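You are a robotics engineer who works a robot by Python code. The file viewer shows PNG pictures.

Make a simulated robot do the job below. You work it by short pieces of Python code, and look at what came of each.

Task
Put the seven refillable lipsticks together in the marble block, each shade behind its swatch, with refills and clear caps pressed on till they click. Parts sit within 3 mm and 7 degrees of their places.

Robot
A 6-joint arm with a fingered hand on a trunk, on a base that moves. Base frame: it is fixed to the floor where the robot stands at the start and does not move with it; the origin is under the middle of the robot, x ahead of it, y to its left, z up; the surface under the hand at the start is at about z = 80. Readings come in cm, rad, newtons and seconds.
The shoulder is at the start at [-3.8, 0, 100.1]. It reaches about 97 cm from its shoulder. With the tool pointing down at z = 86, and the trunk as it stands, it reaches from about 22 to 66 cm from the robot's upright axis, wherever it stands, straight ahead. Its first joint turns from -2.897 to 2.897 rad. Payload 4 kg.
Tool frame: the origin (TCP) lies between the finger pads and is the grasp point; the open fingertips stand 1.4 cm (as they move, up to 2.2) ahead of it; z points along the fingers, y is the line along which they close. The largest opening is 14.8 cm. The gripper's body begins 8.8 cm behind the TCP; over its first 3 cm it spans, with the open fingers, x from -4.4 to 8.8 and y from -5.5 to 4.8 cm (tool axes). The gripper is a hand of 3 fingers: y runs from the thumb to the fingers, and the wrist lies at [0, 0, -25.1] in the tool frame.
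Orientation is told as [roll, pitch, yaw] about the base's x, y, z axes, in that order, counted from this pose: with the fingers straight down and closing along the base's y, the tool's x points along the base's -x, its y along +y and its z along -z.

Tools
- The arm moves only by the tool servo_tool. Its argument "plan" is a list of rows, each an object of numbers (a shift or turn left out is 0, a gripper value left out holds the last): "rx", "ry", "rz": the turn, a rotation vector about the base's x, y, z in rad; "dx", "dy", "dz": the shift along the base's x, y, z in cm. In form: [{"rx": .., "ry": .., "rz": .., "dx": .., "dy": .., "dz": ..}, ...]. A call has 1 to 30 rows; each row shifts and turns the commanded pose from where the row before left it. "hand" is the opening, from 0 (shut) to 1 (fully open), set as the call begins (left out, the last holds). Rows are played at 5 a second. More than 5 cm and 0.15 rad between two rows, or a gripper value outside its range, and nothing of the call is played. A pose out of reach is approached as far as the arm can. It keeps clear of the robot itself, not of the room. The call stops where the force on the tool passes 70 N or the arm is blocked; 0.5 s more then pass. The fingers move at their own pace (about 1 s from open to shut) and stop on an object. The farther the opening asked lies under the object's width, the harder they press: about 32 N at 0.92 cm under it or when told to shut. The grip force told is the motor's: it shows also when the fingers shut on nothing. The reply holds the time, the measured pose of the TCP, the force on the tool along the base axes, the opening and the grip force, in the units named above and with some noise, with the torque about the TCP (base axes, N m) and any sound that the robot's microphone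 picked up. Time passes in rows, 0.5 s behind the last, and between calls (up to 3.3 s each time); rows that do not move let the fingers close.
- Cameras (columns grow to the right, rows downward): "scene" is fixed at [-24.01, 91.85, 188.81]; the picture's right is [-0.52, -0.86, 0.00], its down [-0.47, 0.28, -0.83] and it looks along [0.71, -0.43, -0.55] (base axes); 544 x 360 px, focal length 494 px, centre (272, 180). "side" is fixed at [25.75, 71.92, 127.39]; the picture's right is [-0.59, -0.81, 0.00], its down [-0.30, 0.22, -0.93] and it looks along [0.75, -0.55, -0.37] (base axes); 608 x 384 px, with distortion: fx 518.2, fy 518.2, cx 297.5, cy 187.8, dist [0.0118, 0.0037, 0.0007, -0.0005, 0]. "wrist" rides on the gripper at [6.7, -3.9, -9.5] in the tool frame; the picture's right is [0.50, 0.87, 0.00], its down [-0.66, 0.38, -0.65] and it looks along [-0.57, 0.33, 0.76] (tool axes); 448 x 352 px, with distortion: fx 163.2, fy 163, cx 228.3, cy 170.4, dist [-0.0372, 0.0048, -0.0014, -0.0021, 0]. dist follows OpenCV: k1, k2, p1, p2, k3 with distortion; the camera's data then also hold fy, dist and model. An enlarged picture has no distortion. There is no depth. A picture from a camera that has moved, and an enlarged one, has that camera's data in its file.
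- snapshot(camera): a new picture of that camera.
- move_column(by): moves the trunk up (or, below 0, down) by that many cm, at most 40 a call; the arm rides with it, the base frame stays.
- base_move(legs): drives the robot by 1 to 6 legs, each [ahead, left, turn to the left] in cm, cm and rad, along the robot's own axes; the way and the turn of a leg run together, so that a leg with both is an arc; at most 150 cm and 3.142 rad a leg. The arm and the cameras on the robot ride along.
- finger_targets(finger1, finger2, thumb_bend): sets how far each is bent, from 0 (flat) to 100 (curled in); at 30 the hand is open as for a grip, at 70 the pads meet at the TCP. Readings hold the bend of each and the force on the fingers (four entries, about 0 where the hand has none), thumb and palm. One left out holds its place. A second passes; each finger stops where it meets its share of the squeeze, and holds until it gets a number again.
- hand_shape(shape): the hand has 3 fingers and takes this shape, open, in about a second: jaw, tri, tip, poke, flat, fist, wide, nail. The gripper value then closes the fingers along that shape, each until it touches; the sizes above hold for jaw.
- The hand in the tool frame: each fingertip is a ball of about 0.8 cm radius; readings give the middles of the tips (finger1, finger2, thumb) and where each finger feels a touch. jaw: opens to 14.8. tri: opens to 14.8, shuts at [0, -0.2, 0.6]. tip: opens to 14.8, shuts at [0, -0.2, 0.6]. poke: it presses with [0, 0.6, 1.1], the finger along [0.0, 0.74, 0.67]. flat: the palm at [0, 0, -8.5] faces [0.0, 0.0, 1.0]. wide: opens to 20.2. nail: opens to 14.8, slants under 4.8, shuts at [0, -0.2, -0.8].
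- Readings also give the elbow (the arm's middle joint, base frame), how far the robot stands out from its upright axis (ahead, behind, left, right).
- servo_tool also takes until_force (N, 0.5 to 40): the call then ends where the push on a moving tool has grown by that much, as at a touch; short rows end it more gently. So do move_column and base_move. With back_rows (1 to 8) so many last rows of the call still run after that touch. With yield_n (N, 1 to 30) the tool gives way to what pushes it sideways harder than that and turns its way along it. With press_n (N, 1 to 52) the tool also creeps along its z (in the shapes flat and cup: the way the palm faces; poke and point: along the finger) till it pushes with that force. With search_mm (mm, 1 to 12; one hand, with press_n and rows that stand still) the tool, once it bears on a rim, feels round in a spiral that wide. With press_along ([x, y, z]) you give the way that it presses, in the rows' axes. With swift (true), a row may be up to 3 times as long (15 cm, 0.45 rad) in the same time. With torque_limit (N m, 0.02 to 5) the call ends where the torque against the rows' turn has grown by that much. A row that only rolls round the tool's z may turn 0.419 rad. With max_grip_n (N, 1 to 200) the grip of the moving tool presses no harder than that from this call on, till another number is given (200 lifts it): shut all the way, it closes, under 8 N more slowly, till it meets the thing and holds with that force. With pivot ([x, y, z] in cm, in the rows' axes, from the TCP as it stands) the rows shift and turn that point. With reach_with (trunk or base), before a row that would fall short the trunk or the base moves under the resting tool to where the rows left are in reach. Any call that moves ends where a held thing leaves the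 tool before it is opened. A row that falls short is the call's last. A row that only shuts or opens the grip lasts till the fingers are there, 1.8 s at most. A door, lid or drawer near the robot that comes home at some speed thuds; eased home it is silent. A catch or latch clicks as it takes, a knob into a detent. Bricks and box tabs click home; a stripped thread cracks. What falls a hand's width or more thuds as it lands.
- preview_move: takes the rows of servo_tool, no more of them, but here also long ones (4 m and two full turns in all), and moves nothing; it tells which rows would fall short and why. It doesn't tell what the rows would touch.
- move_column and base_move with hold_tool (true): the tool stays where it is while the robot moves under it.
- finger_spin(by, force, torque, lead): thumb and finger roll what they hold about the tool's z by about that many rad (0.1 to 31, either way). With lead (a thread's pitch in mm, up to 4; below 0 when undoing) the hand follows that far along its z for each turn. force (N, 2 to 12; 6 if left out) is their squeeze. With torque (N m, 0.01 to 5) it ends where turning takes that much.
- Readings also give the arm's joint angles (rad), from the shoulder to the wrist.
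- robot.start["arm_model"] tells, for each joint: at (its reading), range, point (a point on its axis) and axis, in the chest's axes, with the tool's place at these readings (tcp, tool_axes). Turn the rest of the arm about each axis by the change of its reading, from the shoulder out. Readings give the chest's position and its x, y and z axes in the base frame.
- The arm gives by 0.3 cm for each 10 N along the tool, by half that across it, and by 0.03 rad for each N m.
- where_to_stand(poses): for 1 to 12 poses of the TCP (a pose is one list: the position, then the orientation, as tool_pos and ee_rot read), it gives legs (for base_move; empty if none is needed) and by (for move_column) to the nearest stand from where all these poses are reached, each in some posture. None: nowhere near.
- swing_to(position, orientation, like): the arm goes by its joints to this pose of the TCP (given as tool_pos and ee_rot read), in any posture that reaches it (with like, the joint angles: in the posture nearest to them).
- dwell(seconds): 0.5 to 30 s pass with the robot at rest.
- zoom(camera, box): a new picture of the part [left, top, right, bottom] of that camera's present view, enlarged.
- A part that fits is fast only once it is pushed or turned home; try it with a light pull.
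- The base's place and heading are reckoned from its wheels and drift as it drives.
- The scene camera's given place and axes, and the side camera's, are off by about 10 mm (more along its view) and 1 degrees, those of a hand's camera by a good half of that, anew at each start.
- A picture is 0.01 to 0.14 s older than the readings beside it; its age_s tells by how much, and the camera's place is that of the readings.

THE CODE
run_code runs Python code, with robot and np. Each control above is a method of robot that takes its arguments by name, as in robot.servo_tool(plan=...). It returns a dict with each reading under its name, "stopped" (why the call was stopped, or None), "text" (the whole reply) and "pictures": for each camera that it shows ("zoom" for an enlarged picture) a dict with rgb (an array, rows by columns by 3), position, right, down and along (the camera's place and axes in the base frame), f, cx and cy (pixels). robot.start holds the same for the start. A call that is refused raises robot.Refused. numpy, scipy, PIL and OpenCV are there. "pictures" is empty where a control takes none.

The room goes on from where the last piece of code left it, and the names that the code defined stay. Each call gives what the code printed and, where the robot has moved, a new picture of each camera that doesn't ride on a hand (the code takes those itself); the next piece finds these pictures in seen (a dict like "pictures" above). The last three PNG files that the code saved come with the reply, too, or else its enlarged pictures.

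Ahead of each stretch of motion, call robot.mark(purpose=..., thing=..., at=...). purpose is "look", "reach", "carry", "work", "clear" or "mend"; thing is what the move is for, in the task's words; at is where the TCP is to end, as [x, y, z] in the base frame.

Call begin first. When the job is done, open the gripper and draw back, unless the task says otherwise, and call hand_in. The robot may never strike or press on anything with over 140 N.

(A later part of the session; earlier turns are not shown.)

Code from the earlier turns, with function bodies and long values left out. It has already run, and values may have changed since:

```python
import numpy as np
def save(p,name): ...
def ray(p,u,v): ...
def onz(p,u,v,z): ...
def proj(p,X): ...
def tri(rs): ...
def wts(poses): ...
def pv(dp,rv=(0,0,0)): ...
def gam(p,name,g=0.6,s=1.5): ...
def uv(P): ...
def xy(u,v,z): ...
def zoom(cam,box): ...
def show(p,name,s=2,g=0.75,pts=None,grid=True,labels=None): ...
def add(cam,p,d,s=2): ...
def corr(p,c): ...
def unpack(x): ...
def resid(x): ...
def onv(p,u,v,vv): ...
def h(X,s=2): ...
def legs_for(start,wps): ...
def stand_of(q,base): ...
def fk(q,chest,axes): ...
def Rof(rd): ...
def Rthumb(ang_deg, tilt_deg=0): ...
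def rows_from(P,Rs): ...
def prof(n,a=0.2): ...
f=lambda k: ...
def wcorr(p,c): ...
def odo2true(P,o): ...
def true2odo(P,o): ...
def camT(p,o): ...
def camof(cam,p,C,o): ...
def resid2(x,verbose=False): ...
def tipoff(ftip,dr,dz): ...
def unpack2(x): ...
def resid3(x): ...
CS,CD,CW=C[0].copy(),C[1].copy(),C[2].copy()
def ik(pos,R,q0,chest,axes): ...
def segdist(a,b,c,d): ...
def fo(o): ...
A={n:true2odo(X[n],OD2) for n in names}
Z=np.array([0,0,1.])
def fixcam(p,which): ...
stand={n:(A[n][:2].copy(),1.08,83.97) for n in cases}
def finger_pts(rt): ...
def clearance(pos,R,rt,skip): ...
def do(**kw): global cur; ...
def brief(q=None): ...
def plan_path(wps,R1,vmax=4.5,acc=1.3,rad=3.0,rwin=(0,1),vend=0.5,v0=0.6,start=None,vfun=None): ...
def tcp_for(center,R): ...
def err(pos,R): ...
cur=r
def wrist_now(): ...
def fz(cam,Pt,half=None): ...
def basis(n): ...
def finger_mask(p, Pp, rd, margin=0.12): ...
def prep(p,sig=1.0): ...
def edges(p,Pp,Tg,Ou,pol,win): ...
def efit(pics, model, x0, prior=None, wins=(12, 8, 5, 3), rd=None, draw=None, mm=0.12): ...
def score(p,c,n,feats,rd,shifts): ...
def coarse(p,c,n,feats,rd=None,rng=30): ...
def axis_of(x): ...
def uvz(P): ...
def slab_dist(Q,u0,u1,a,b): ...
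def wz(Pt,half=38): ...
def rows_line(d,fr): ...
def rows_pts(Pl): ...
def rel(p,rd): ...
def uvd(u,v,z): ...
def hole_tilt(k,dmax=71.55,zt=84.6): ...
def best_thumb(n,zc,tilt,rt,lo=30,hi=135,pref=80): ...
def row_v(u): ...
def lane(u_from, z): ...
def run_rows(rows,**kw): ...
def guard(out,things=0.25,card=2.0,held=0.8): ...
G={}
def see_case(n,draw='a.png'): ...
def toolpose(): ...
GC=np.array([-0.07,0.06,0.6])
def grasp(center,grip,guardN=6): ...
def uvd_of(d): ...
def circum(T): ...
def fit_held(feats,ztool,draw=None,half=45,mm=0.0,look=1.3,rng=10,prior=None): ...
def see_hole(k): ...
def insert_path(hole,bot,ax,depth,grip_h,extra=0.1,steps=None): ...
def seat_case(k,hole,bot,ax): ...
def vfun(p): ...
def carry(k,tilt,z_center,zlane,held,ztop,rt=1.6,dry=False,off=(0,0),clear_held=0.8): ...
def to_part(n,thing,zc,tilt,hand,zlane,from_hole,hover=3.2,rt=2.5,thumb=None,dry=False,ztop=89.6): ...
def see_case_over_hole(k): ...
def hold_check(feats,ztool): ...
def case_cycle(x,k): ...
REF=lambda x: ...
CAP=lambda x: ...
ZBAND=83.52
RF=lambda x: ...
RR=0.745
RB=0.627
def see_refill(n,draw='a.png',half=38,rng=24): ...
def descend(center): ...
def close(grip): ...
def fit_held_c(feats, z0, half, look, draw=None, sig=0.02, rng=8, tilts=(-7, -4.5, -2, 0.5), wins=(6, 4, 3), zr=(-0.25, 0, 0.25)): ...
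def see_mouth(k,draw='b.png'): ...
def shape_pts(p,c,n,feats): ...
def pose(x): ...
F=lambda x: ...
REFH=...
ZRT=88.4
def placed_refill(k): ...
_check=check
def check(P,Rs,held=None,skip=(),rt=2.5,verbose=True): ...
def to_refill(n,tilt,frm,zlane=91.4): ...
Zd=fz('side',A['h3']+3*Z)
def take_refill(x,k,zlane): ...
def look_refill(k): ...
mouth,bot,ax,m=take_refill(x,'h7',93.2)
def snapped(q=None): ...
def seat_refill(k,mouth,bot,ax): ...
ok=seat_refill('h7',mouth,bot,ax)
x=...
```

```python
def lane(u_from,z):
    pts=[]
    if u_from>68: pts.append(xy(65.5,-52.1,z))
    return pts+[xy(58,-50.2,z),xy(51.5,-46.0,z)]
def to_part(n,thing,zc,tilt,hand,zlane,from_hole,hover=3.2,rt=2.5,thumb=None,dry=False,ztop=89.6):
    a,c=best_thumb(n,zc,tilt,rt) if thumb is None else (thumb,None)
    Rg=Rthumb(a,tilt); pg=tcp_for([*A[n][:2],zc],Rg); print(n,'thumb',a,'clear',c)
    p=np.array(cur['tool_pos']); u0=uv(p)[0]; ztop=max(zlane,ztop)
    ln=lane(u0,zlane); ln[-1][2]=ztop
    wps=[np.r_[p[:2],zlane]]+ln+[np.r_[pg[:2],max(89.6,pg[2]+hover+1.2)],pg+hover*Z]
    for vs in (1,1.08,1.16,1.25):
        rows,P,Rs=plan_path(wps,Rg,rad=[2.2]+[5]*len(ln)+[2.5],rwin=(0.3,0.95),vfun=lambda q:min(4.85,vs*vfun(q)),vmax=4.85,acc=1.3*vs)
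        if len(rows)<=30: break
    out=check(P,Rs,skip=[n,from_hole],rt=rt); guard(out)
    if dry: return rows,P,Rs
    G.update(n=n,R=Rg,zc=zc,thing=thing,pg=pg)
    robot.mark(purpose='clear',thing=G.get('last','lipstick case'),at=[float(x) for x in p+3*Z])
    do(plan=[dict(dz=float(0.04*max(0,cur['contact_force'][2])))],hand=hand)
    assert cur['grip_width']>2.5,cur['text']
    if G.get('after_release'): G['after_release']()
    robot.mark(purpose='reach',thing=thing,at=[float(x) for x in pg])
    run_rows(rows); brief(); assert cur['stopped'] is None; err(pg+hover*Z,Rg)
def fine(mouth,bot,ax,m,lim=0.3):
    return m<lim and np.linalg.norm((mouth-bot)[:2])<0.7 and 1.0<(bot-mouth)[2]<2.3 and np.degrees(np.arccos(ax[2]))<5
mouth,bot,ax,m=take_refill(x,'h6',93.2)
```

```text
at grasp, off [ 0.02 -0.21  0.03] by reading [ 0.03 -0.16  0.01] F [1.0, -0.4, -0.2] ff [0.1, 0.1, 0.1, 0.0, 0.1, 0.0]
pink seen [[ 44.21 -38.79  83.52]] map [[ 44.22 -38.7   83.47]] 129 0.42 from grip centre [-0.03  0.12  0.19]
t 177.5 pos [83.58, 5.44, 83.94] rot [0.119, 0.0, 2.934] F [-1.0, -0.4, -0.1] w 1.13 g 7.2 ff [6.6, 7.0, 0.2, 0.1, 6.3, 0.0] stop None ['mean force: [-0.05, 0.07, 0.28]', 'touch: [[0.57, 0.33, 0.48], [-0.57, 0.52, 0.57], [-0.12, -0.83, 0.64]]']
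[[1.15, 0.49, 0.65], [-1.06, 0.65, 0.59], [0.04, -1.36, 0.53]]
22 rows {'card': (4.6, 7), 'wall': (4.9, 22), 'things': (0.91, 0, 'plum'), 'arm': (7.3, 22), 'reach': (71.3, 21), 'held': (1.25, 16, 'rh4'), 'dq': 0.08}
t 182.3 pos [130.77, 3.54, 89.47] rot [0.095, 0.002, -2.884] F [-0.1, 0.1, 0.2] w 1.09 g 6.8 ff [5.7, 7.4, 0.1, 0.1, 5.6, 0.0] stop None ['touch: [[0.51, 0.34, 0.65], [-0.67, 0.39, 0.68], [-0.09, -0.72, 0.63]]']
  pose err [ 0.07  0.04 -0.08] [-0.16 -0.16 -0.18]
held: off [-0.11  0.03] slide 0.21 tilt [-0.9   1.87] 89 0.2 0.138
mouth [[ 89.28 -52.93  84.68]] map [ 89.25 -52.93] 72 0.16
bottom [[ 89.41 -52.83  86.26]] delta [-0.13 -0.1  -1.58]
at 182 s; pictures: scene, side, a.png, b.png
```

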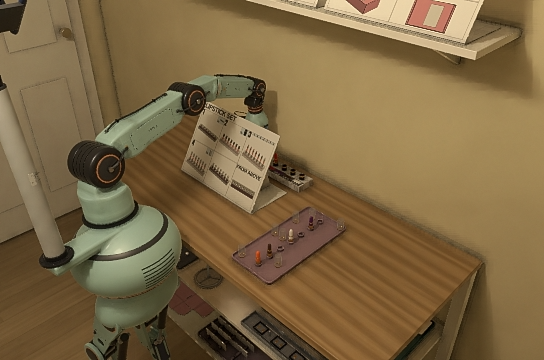

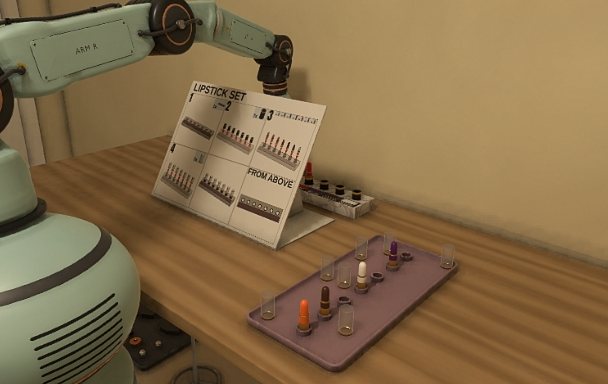

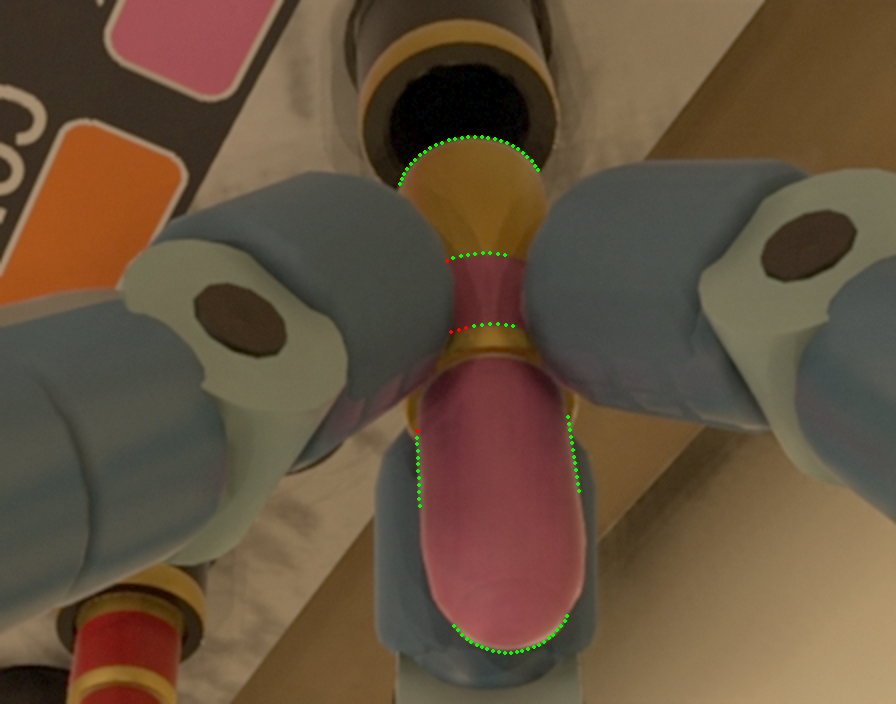

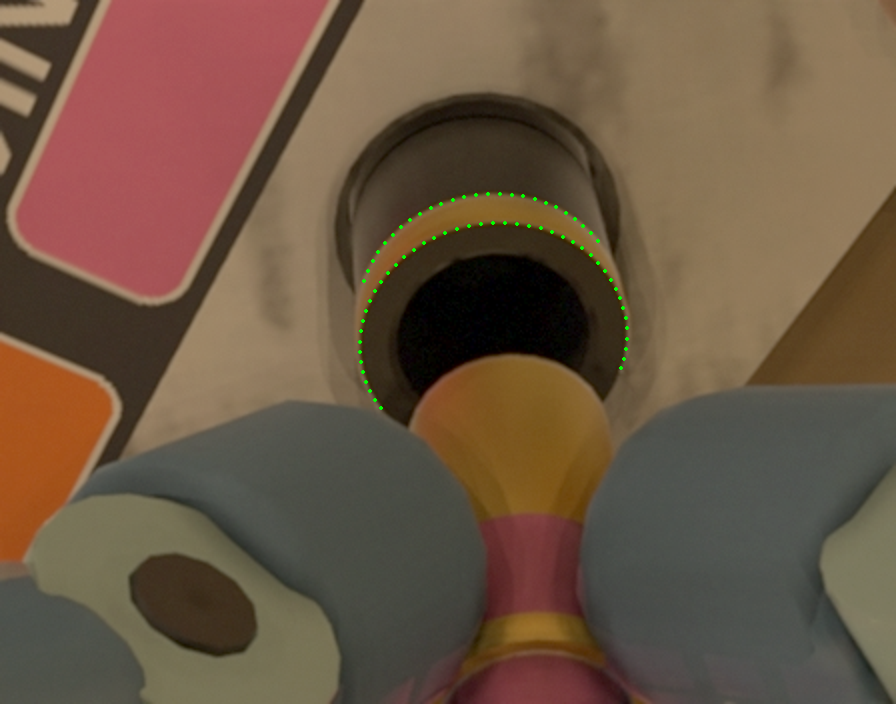

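```python
assert fine(mouth,bot,ax,m)
ok=seat_refill('h6',mouth,bot,ax); print(ok); assert ok
x,k,med=to_refill('orange',5,'h6'); assert med<0.45
mouth,bot,ax,m=take_refill(x,'h5',93.2)
```

```text
t 184.4 pos [130.61, 3.36, 86.57] rot [0.092, 0.002, -2.886] F [-0.1, -0.7, -1.0] w 1.04 g 7.1 ff [5.8, 7.9, 0.1, 0.0, 5.2, 0.0] stop None ['touch: [[0.52, 0.44, 0.64], [-0.68, 0.38, 0.49], [-0.09, -0.7, 0.6]]']
moved [-0.24 -0.28 -2.98] planned [-0.11 -0.15 -2.93]
t 186.0 pos [130.75, 3.44, 86.21] rot [0.097, 0.002, -2.886] F [0.3, 0.9, 6.0] w 1.09 g 14.1 ff [13.7, 14.7, 0.1, 0.0, 12.5, 0.0] stop None ['touch: [[0.49, 0.42, 0.46], [-0.68, 0.41, 0.55], [-0.15, -0.74, 0.48]]', 'heard: snap']
pressed [ 0.03  0.03 -0.57]
True
orange thumb 81 clear 1.6092234752104235
26 rows {'card': (3.9, 15), 'wall': (4.8, 0), 'things': (0.52, 0, 'rh7'), 'arm': (4.4, 0), 'reach': (71.4, 0), 'held': (99, 0, None), 'dq': 0.19}
Traceback (most recent call last):
  File "code71", line 4, in <module>
    x,k,med=to_refill('orange',5,'h6'); assert med<0.45
            ~~~~~~~~~^^^^^^^^^^^^^^^^^
  File "code67", line 22, in to_refill
    to_part(n,{'orange':'coral'}.get(n,n)+' refill',83.4,tilt,0.21,zlane,frm,hover=4.3,rt=2.37,ztop=90.6)
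    ~~~~~~~^^^^^^^^^^^^^^^^^^^^^^^^^^^^^^^^^^^^^^^^^^^^^^^^^^^^^^^^^^^^^^^^^^^^^^^^^^^^^^^^^^^^^^^^^^^^^^
  File "code70", line 20, in to_part
    assert cur['grip_width']>2.5,cur['text']
           ^^^^^^^^^^^^^^^^^^^^^
AssertionError: time: 186.6
tool_pos: [130.58, 3.51, 86.13]
ee_rot: [0.095, 0.002, -2.886]
contact_force: [0.6, -0.6, 0.8]
wrist_torque: [-0.04, 0.01, 0.0]
grip_width: 1.48
gripper_force: 0.1
shape: jaw
bend: [67.0, 66.0, 66.0]
finger forces: [0.3, 0.1, 0.0, 0.0, 0.1, 0.0]
fingertips: [[1.26, 0.7, 0.59], [-1.36, 0.83, 0.63], [0.09, -1.46, 0.42]]
touch: [[0.51, 0.35, 0.58], -, -]
joint angles: [1.546, 1.354, 0.0, 0.565, 0.099, 1.127, 0.103]
elbow: [117.82, 37.13, 119.58]
joints allow a turn about the tool's z of: [2.793, -2.967]
trunk travel left (down, up): [-29.8, 1.9]
robot x, y, heading: [104.29, 72.04, 0.37]
stands out: [26.0, 26.0, 34.6, 77.6]
chest position: [100.25, 70.57, 115.41]
chest axes: [[0.9274, 0.3601, -0.1014], [-0.362, 0.9322, -0.0002], [0.0945, 0.0368, 0.9948]]
at 187 s; pictures: scene, side, seat.png
```

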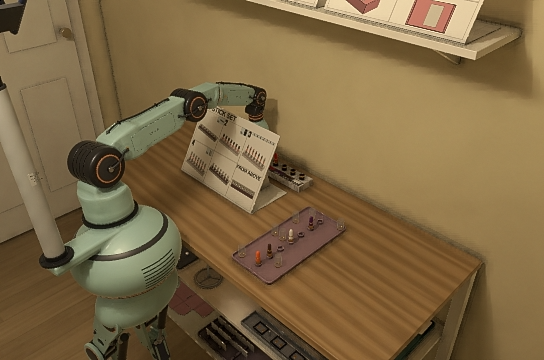

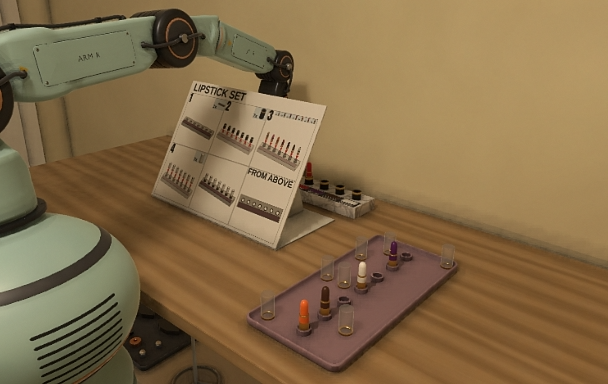

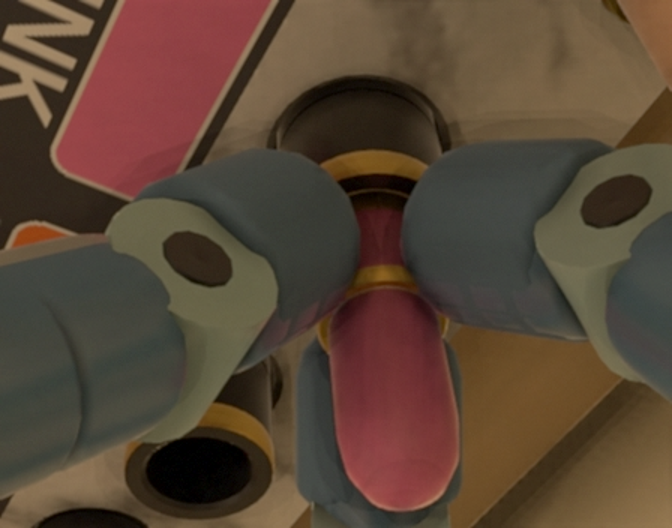

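```python
def to_part(n,thing,zc,tilt,hand,zlane,from_hole,hover=3.2,rt=2.5,thumb=None,dry=False,ztop=89.6):
    a,c=best_thumb(n,zc,tilt,rt) if thumb is None else (thumb,None)
    Rg=Rthumb(a,tilt); pg=tcp_for([*A[n][:2],zc],Rg); print(n,'thumb',a,'clear',c)
    ztop=max(zlane,ztop)
    def mk():
        p=0.5*(np.array(cur['tool_pos'])+toolpose()[0]); u0=uv(p)[0]
        ln=lane(u0,zlane); ln[-1][2]=ztop
        wps=[np.r_[p[:2],zlane]]+ln+[np.r_[pg[:2],max(89.6,pg[2]+hover+1.2)],pg+hover*Z]
        for vs in (1,1.08,1.16,1.25):
            rows,P,Rs=plan_path(wps,Rg,rad=[2.2]+[5]*len(ln)+[2.5],rwin=(0.3,0.95),vfun=lambda q:min(4.85,vs*vfun(q)),vmax=4.85,acc=1.3*vs,start=(p,Rof(cur)))
            if len(rows)<=30: break
        return rows,P,Rs
    rows,P,Rs=mk(); out=check(P,Rs,skip=[n,from_hole],rt=rt); guard(out)
    if dry: return rows,P,Rs
    G.update(n=n,R=Rg,zc=zc,thing=thing,pg=pg)
    robot.mark(purpose='clear',thing=G.get('last','lipstick case'),at=[float(x) for x in P[0]+3*Z])
    do(plan=[dict(dx=0)],hand=hand)
    assert cur['grip_width']>2.5,cur['text']
    if G.get('after_release'): G['after_release']()
    rows,P,Rs=mk()
    robot.mark(purpose='reach',thing=thing,at=[float(x) for x in pg])
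    run_rows(rows); brief(); assert cur['stopped'] is None; err(pg+hover*Z,Rg)
x,k,med=to_refill('orange',5,'h6'); assert med<0.45
mouth,bot,ax,m=take_refill(x,'h5',93.2)
```

```text
orange thumb 81 clear 1.6092234752104235
26 rows {'card': (3.9, 15), 'wall': (4.9, 0), 'things': (0.46, 1, 'rh6'), 'arm': (4.3, 0), 'reach': (71.4, 12), 'held': (99, 0, None), 'dq': 0.19}
t 192.8 pos [76.21, 34.6, 88.4] rot [0.086, -0.002, -3.03] F [-0.4, -0.5, -0.1] w 3.09 g 0.1 ff [0.0, 0.1, 0.0, 0.0, 0.0, 0.0] stop None []
  pose err [ 0.13 -0.02  0.1 ] [0.06 0.12 0.45]
orange seen [[44.47 -8.66 82.42]] map [[44.55 -8.71 83.52]] 162 0.45 from grip centre [-0.08  0.06 -5.27]
at grasp, off [ 0.15 -0.19  0.11] by reading [ 0.12 -0.07  0.11] F [-0.2, -0.4, 0.1] ff [0.0, 0.1, 0.0, 0.0, 0.0, 0.1]
orange seen [[44.63 -8.81 83.49]] map [[44.47 -8.66 82.42]] 159 0.32 from grip centre [0.   0.04 1.13]
Traceback (most recent call last):
  File "code72", line 25, in <module>
    mouth,bot,ax,m=take_refill(x,'h5',93.2)
                   ~~~~~~~~~~~^^^^^^^^^^^^^
  File "code68", line 5, in take_refill
    assert med<0.5 and np.linalg.norm(d[:2])<0.35 and -0.08<d[2]<0.45,d
           ^^^^^^^^^^^^^^^^^^^^^^^^^^^^^^^^^^^^^^^^^^^^^^^^^^^^^^^^^^
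AssertionError: [-0.01  0.04  1.13]
at 194 s; pictures: scene, side, b.png
```

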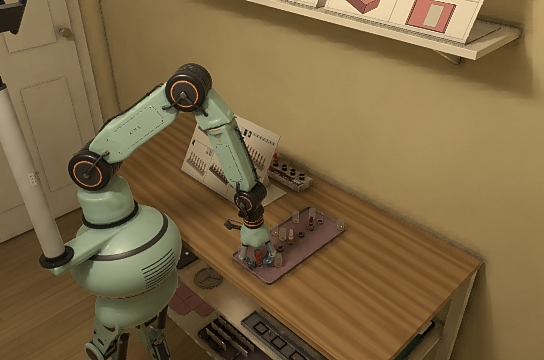

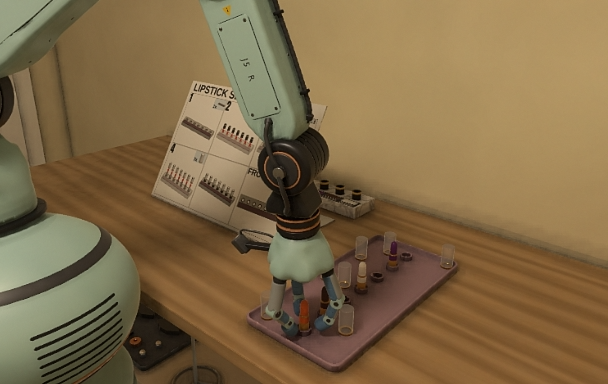

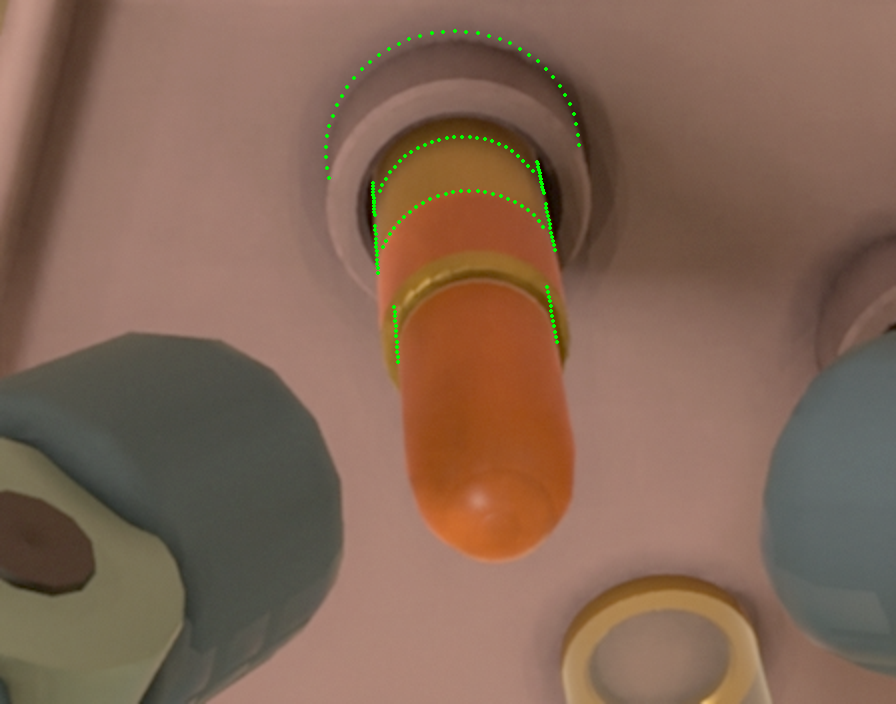

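```python
REFT=[('s',-0.9,-0.1,RR,0),('s',-1.7,-1.1,RR,0),('c',-0.98,RR,'near',0),('c',0,RR,'near',0),('s',0.45,1.3,RB,0),('c',-2.16,1.155,(-95,95),0),('b',2.07,0.52,60,0)]
def see_refill(n,draw='a.png',half=38,rng=16):
    p=wcorr(wz(np.r_[A[n][:2],ZBAND],half),CW); c0=coarse(p,np.r_[A[n][:2],ZBAND],Z,REFT,cur,rng)
    x,k,med=efit([p],lambda x:[(x[:3],Z,REFT)],c0,prior=[1,1,.012],wins=(5,3,3),rd=cur,draw=draw,mm=0.05)
    t,R=toolpose(); print(n,'seen',uvz(x),'map',uvz(A[n]),k,round(med,2),'from grip centre',uvd_of(x-t-R@GC))
    assert abs(x[2]-ZBAND)<0.3; return x,k,med
A['orange'][2]=ZBAND
x,k,med=see_refill('orange','b.png',half=50); t,R=toolpose(); d=x-0.15*Z-t-R@GC
robot.mark(purpose='mend',thing='coral refill',at=[float(v) for v in t+d])
do(plan=rows_pts([0*d,0.35*d,0.8*d,d]))
def grip_and_carry_refill(k,zlane):
    n=G['n']; x2,kk,med=see_refill(n,None,half=50); t,R=toolpose(); d=x2-t-R@GC
    assert med<0.5 and np.linalg.norm(d[:2])<0.35 and -0.08<d[2]<0.45,d
    robot.mark(purpose='reach',thing=G['thing'],at=[float(v) for v in t])
    close(7); assert 0.55<cur['grip_width']<1.6 and min(cur['finger forces'][i] for i in (0,1,4))>1.5
    cc,_=circum(cur['fingertips']); G['drop']=3.4; G['slide']=d[2]-0.05
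    carry(k,hole_tilt(k,zt=86.2),88.95,zlane,(3.55,0.75),max(90.9,zlane-1.5),rt=1.4,off=(-cc[0]+0.0,cc[1]+0.1))
    return look_refill(k)
def take_refill(x,k,zlane):
    A[G['n']]=x.copy(); descend(x-0.15*Z); return grip_and_carry_refill(k,zlane)
mouth,bot,ax,m=grip_and_carry_refill('h5',93.2)
```

```text
orange seen [[44.63 -8.8  83.5 ]] map [[44.47 -8.66 83.52]] 180 0.3 from grip centre [0.01 0.04 1.14]
orange seen [[44.57 -8.66 83.67]] map [[44.47 -8.66 83.52]] 172 0.33 from grip centre [ 0.01 -0.08  0.13]
t 196.5 pos [76.22, 34.69, 83.99] rot [0.086, -0.002, -3.032] F [0.7, -0.8, 0.0] w 1.09 g 7.5 ff [4.0, 4.4, 0.0, 0.0, 4.3, 0.1] stop None ['mean force: [0.08, 0.11, 0.15]', 'touch: [[0.64, 0.53, 0.53], [-0.77, 0.41, 0.57], [-0.14, -0.62, 0.65]]']
[[1.22, 0.67, 0.53], [-1.19, 0.72, 0.59], [0.05, -1.28, 0.57]]
26 rows {'card': (3.3, 14), 'wall': (4.8, 26), 'things': (2.04, 26, 'rh6'), 'arm': (7.5, 26), 'reach': (71.9, 17), 'held': (1.17, 22, 'rh4'), 'dq': 0.2}
t 202.2 pos [126.0, 2.31, 89.65] rot [0.064, 0.004, -2.884] F [-0.9, 0.1, -0.8] w 0.96 g 6.7 ff [5.5, 6.4, 0.1, 0.0, 5.5, 0.0] stop None ['touch: [[0.61, 0.52, 0.52], [-0.61, 0.44, 0.55], [-0.09, -0.53, 0.66]]']
  pose err [ 0.01 -0.08  0.1 ] [ 0.38 -0.14 -0.18]
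held: off [-0.13  0.06] slide 0.07 tilt [-0.54 -1.13] 87 0.15 0.144
mouth [[ 84.4  -52.89  84.6 ]] map [ 84.47 -52.88] 72 0.14
bottom [[ 84.36 -53.06  86.1 ]] delta [ 0.04  0.17 -1.5 ]
at 202 s; pictures: scene, side, a.png, b.png
```

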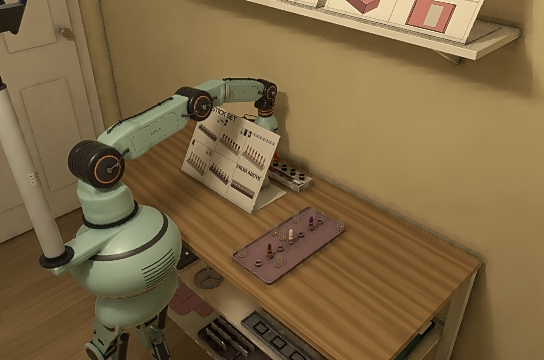

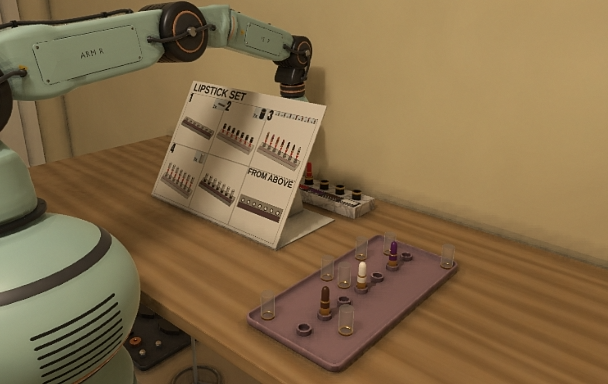

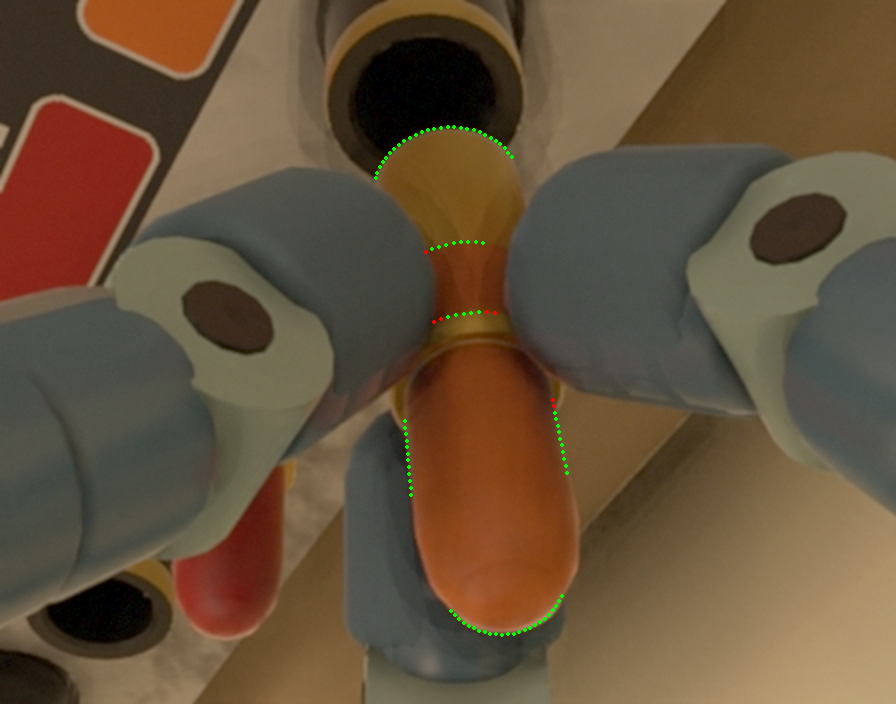

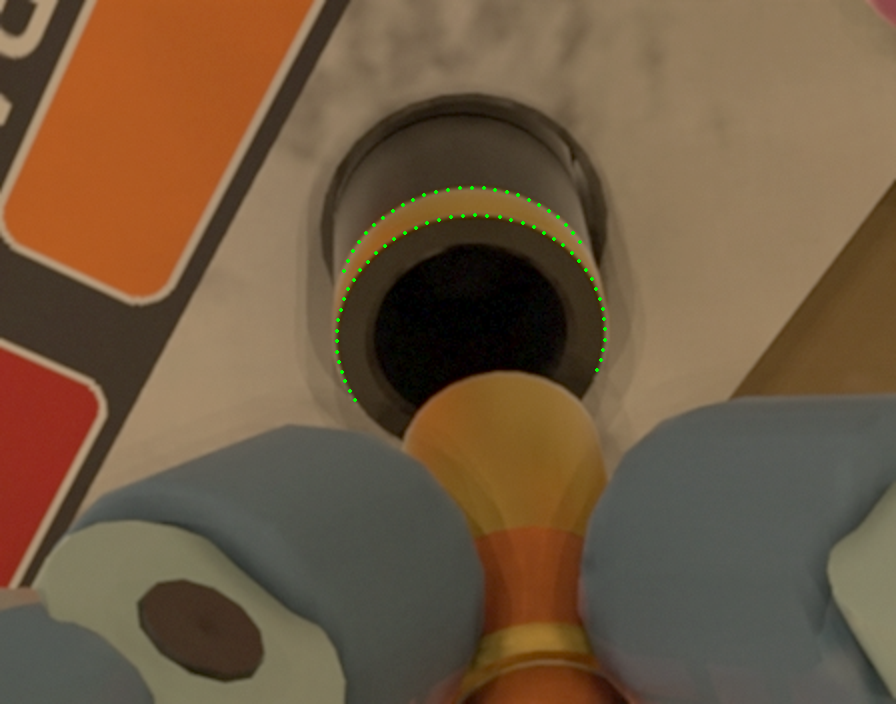

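```python
assert fine(mouth,bot,ax,m)
ok=seat_refill('h5',mouth,bot,ax); print(ok); assert ok
x,k,med=to_refill('plum',4.5,'h5'); assert med<0.4
mouth,bot,ax,m=take_refill(x,'h3',90.4)
```

```text
t 204.2 pos [125.9, 2.57, 86.7] rot [0.063, 0.006, -2.884] F [-0.9, -0.2, -0.8] w 0.96 g 7.4 ff [5.7, 6.5, 0.0, 0.0, 5.4, 0.1] stop None ['touch: [[0.58, 0.45, 0.47], [-0.71, 0.36, 0.58], [-0.05, -0.54, 0.6]]']
moved [ 0.08  0.31 -2.74] planned [ 0.05  0.2  -2.85]
t 205.6 pos [125.89, 2.52, 86.24] rot [0.066, 0.005, -2.884] F [-1.3, -1.3, 3.4] w 1.04 g 13.4 ff [12.5, 14.9, 0.0, 0.0, 12.5, 0.0] stop None ['touch: [[0.62, 0.5, 0.56], [-0.68, 0.54, 0.55], [-0.04, -0.47, 0.48]]', 'heard: snap']
pressed [-0.06 -0.05 -0.65]
True
plum thumb 84 clear 1.1041431348584165
19 rows {'card': (4.1, 0), 'wall': (4.9, 2), 'things': (0.39, 0, 'rh4'), 'arm': (4.6, 0), 'reach': (72.0, 10), 'held': (99, 0, None), 'dq': 0.14}
t 210.9 pos [82.51, 10.4, 88.38] rot [0.081, -0.002, -2.985] F [0.4, -0.8, -0.4] w 3.24 g 0.1 ff [0.0, 0.0, 0.1, 0.1, 0.1, 0.1] stop None []
  pose err [ 0.12 -0.12  0.08] [-0.16  0.09  0.03]
plum seen [[ 44.13 -33.72  83.26]] map [[ 44.44 -33.61  83.52]] 186 0.32 from grip centre [-0.22 -0.06 -4.39]
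at grasp, off [ 0.18  0.05 -0.01] by reading [ 0.23 -0.    0.02] F [-0.3, -0.5, 0.3] ff [0.0, 0.0, 0.0, 0.0, 0.0, 0.0]
plum seen [[ 44.33 -33.73  83.38]] map [[ 44.13 -33.72  83.26]] 174 0.36 from grip centre [ 0.02 -0.06  0.28]
t 213.8 pos [82.33, 10.44, 83.73] rot [0.081, -0.002, -2.985] F [-0.1, 0.2, -0.4] w 1.13 g 4.2 ff [3.9, 4.6, 0.0, 0.1, 4.9, 0.0] stop None ['mean force: [-0.19, -0.03, 0.13]', 'touch: [[0.69, 0.51, 0.5], [-0.64, 0.42, 0.6], [0.02, -0.6, 0.63]]']
[[1.22, 0.84, 0.47], [-1.2, 0.67, 0.6], [-0.06, -1.17, 0.58]]
17 rows {'card': (4.2, 13), 'wall': (4.9, 16), 'things': (1.63, 0, 'k6'), 'arm': (7.5, 12), 'reach': (72.0, 11), 'held': (2.12, 15, 'h2'), 'dq': 0.14}
t 217.6 pos [116.67, 0.02, 89.52] rot [0.065, -0.004, -2.886] F [0.1, -0.5, 0.1] w 1.18 g 5.9 ff [4.5, 5.2, 0.1, 0.0, 4.6, 0.0] stop None ['touch: [[0.76, 0.5, 0.45], [-0.63, 0.46, 0.51], [-0.01, -0.59, 0.64]]']
  pose err [ 0.03 -0.08 -0.03] [-0.03  0.23 -0.3 ]
held: off [-0.12  0.05] slide 0.33 tilt [-0.85 -1.32] 87 0.12 0.15
mouth [[ 74.75 -52.9   84.69]] map [ 74.9  -52.77] 72 0.12
bottom [[ 74.77 -53.01  86.48]] delta [-0.02  0.11 -1.79]
at 218 s; pictures: scene, side, seat.png, a.png, b.png
```

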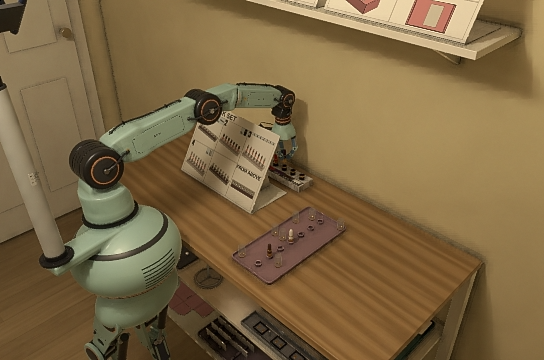

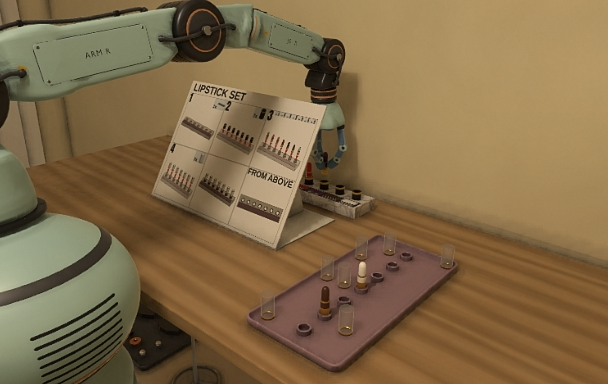

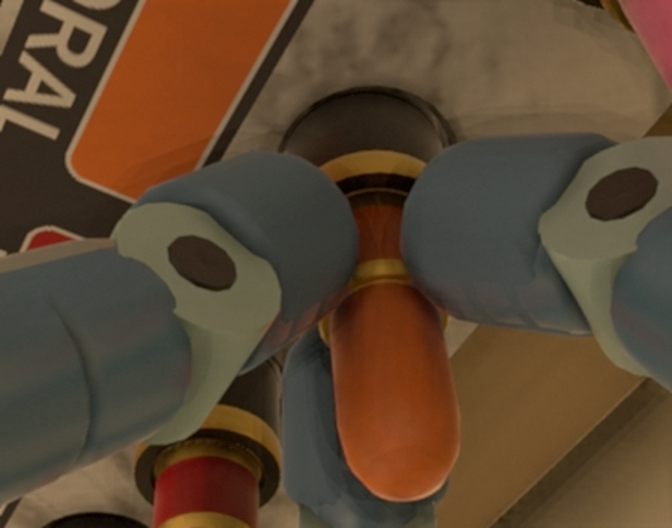

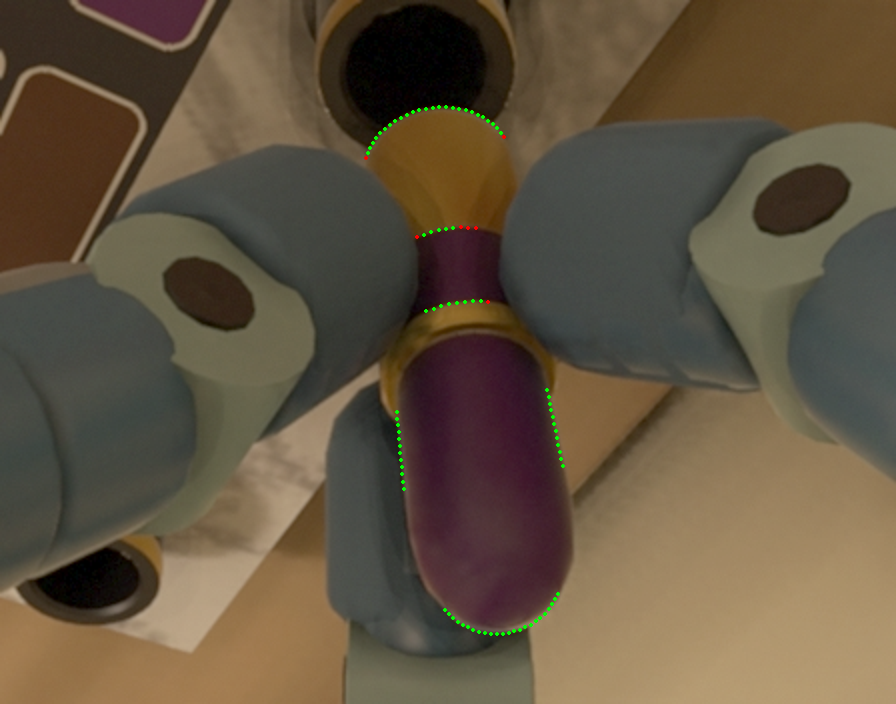

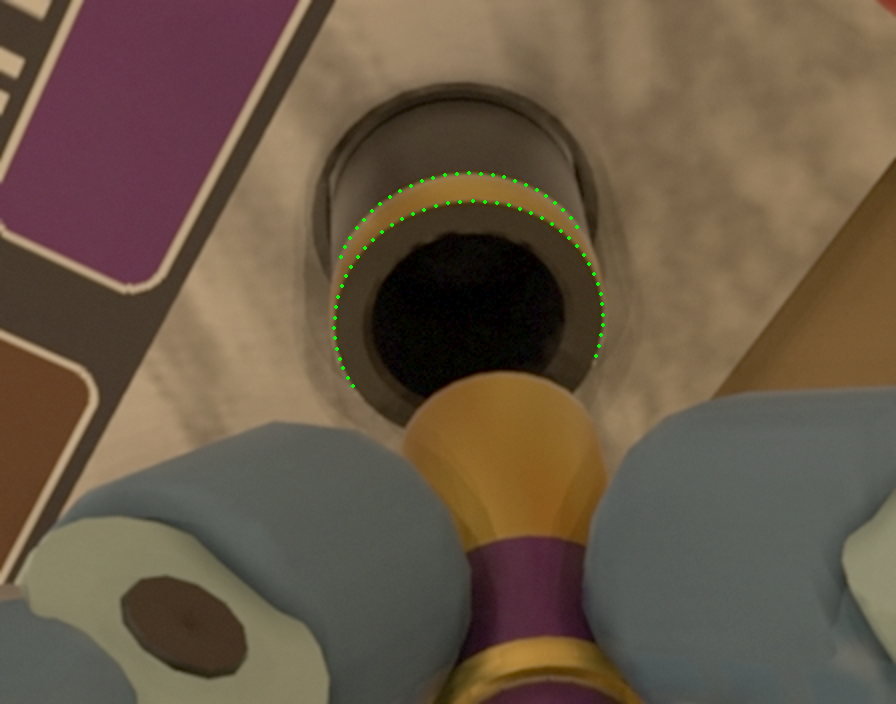

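```python
assert fine(mouth,bot,ax,m)
ok=seat_refill('h3',mouth,bot,ax); print(ok); assert ok
x,k,med=to_refill('cocoa',5.5,'h3'); assert med<0.45
x[2]=0.5*(x[2]+ZBAND)
mouth,bot,ax,m=take_refill(x,'h2',90.4)
```

```text
t 219.6 pos [116.55, 0.09, 86.6] rot [0.065, -0.002, -2.886] F [-0.1, -0.4, -0.5] w 1.18 g 5.8 ff [4.4, 5.1, 0.0, 0.1, 4.8, 0.0] stop None ['touch: [[0.7, 0.48, 0.52], [-0.69, 0.38, 0.5], [0.02, -0.59, 0.65]]']
moved [ 0.05  0.36 -3.17] planned [ 0.    0.14 -3.14]
t 221.2 pos [116.58, 0.17, 86.0] rot [0.067, -0.002, -2.887] F [-0.2, -0.1, 3.9] w 1.1 g 13.8 ff [12.5, 12.4, 0.1, 0.0, 11.5, 0.1] stop None ['touch: [[0.85, 0.52, 0.47], [-0.61, 0.52, 0.67], [-0.03, -0.55, 0.6]]', 'heard: snap']
pressed [-0.05 -0.02 -0.55]
True
cocoa thumb 90 clear 1.1305307682615306
20 rows {'card': (3.9, 10), 'wall': (5.0, 0), 'things': (0.34, 1, 'rh3'), 'arm': (4.5, 0), 'reach': (72.0, 7), 'held': (99, 0, None), 'dq': 0.2}
t 226.8 pos [77.33, 29.84, 88.46] rot [0.09, 0.002, -2.88] F [0.5, 0.2, 0.3] w 3.28 g 0.1 ff [0.0, 0.0, 0.1, 0.0, 0.0, 0.0] stop None []
  pose err [ 0.01 -0.01  0.16] [ 0.36 -0.02  0.05]
cocoa seen [[ 44.51 -13.76  83.44]] map [[ 44.53 -13.65  83.52]] 186 0.29 from grip centre [-0.03 -0.21 -4.42]
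at grasp, off [-0.02 -0.05 -0.21] by reading [-0.   -0.21 -0.15] F [0.0, 0.1, -1.1] ff [0.0, 0.1, 0.1, 0.0, 0.1, 0.0]
cocoa seen [[ 44.56 -13.7   83.4 ]] map [[ 44.51 -13.76  83.48]] 174 0.39 from grip centre [0.08 0.11 0.28]
t 229.8 pos [77.37, 29.54, 83.77] rot [0.09, 0.002, -2.88] F [-0.6, -0.1, 0.6] w 1.18 g 6.9 ff [5.8, 5.5, 0.0, 0.1, 5.5, 0.0] stop None ['mean force: [-0.19, -0.02, 0.26]', 'touch: [[0.73, 0.34, 0.49], [-0.5, 0.38, 0.47], [0.06, -0.77, 0.61]]']
[[1.24, 0.69, 0.58], [-1.1, 0.59, 0.64], [0.01, -1.31, 0.66]]
19 rows {'card': (3.9, 16), 'wall': (5.1, 19), 'things': (1.51, 0, 'k2'), 'arm': (7.3, 19), 'reach': (71.5, 16), 'held': (1.43, 6, 'balm'), 'dq': 0.19}
t 234.0 pos [111.96, -1.29, 89.48] rot [0.09, 0.001, -2.88] F [0.3, -0.2, -0.4] w 1.21 g 7.1 ff [6.0, 5.4, 0.0, 0.0, 5.2, 0.0] stop None ['touch: [[0.75, 0.38, 0.45], [-0.59, 0.32, 0.51], [0.04, -0.75, 0.64]]']
  pose err [-0.04 -0.06 -0.07] [-0.14 -0.1   0.05]
held: off [-0.09  0.02] slide 0.35 tilt [-0.49 -1.12] 91 0.27 0.14
mouth [[ 70.05 -52.67  84.69]] map [ 70.11 -52.72] 72 0.13
bottom [[ 69.93 -52.68  86.37]] delta [ 0.12  0.01 -1.68]
at 234 s; pictures: scene, side, seat.png, a.png, b.png
```

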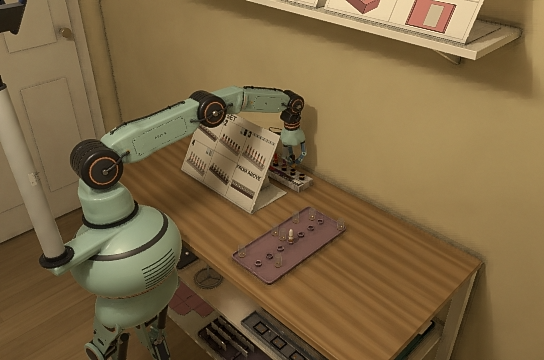

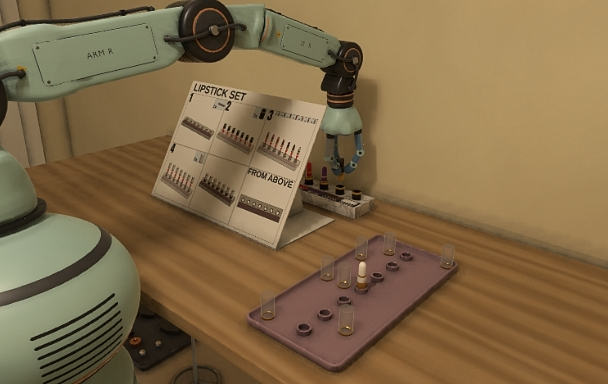

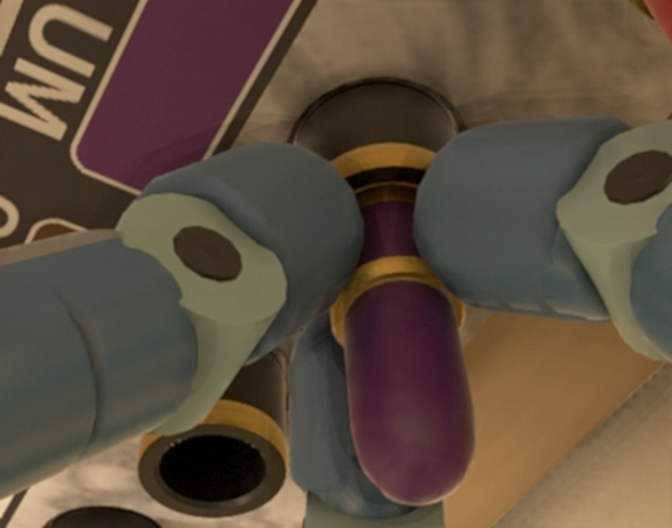

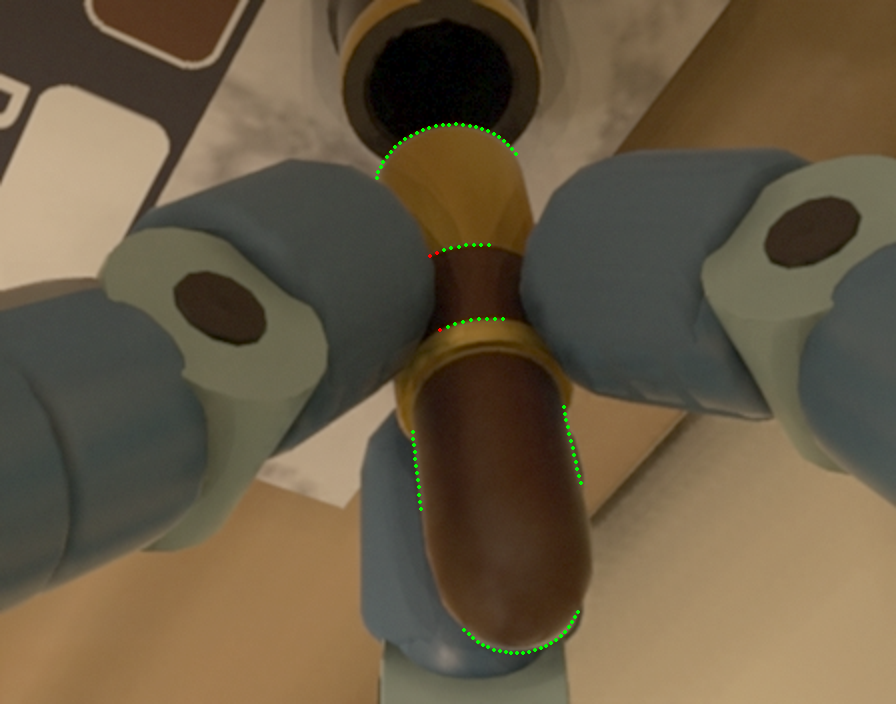

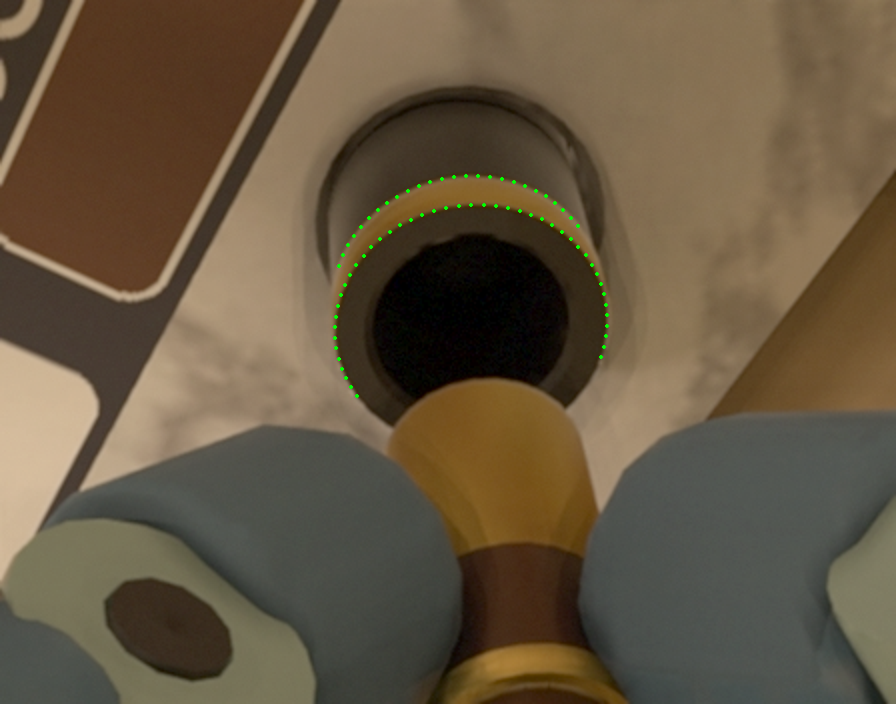

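```python
assert fine(mouth,bot,ax,m)
ok=seat_refill('h2',mouth,bot,ax); print(ok); assert ok
x,k,med=to_refill('balm',6.5,'h2',zlane=91.7)
```

```text
t 236.0 pos [112.05, -1.19, 86.48] rot [0.09, 0.002, -2.88] F [-0.7, -0.8, 1.0] w 1.3 g 6.6 ff [6.3, 5.8, 0.1, 0.0, 5.4, 0.1] stop None ['touch: [[0.69, 0.38, 0.46], [-0.63, 0.4, 0.46], [0.06, -0.73, 0.64]]']
moved [ 0.12  0.18 -3.07] planned [ 0.14  0.04 -3.03]
t 237.5 pos [112.03, -1.27, 85.94] rot [0.095, -0.001, -2.881] F [-1.0, -2.4, 6.0] w 1.24 g 13.4 ff [13.4, 13.2, 0.1, 0.0, 11.5, 0.0] stop None ['touch: [[0.73, 0.44, 0.54], [-0.58, 0.52, 0.55], [0.12, -0.7, 0.51]]', 'heard: snap']
pressed [ 0.06 -0.06 -0.47]
True
balm thumb 72 clear 0.8462873327693669
17 rows {'card': (3.8, 8), 'wall': (5.2, 2), 'things': (0.41, 0, 'rh3'), 'arm': (4.3, 0), 'reach': (71.4, 5), 'held': (99, 0, None), 'dq': 0.17}
t 242.7 pos [80.08, 20.43, 88.04] rot [0.11, -0.002, 3.088] F [0.1, -0.6, 0.7] w 3.2 g 0.0 ff [0.0, 0.0, 0.1, 0.1, 0.0, 0.0] stop None []
  pose err [ 0.19  0.24 -0.26] [ 0.2   0.1  -0.01]
balm seen [[ 44.36 -23.65  83.47]] map [[ 44.5  -23.65  83.52]] 182 0.27 from grip centre [-0.25 -0.17 -3.98]
at 243 s; pictures: scene, side, seat.png, b.png
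```

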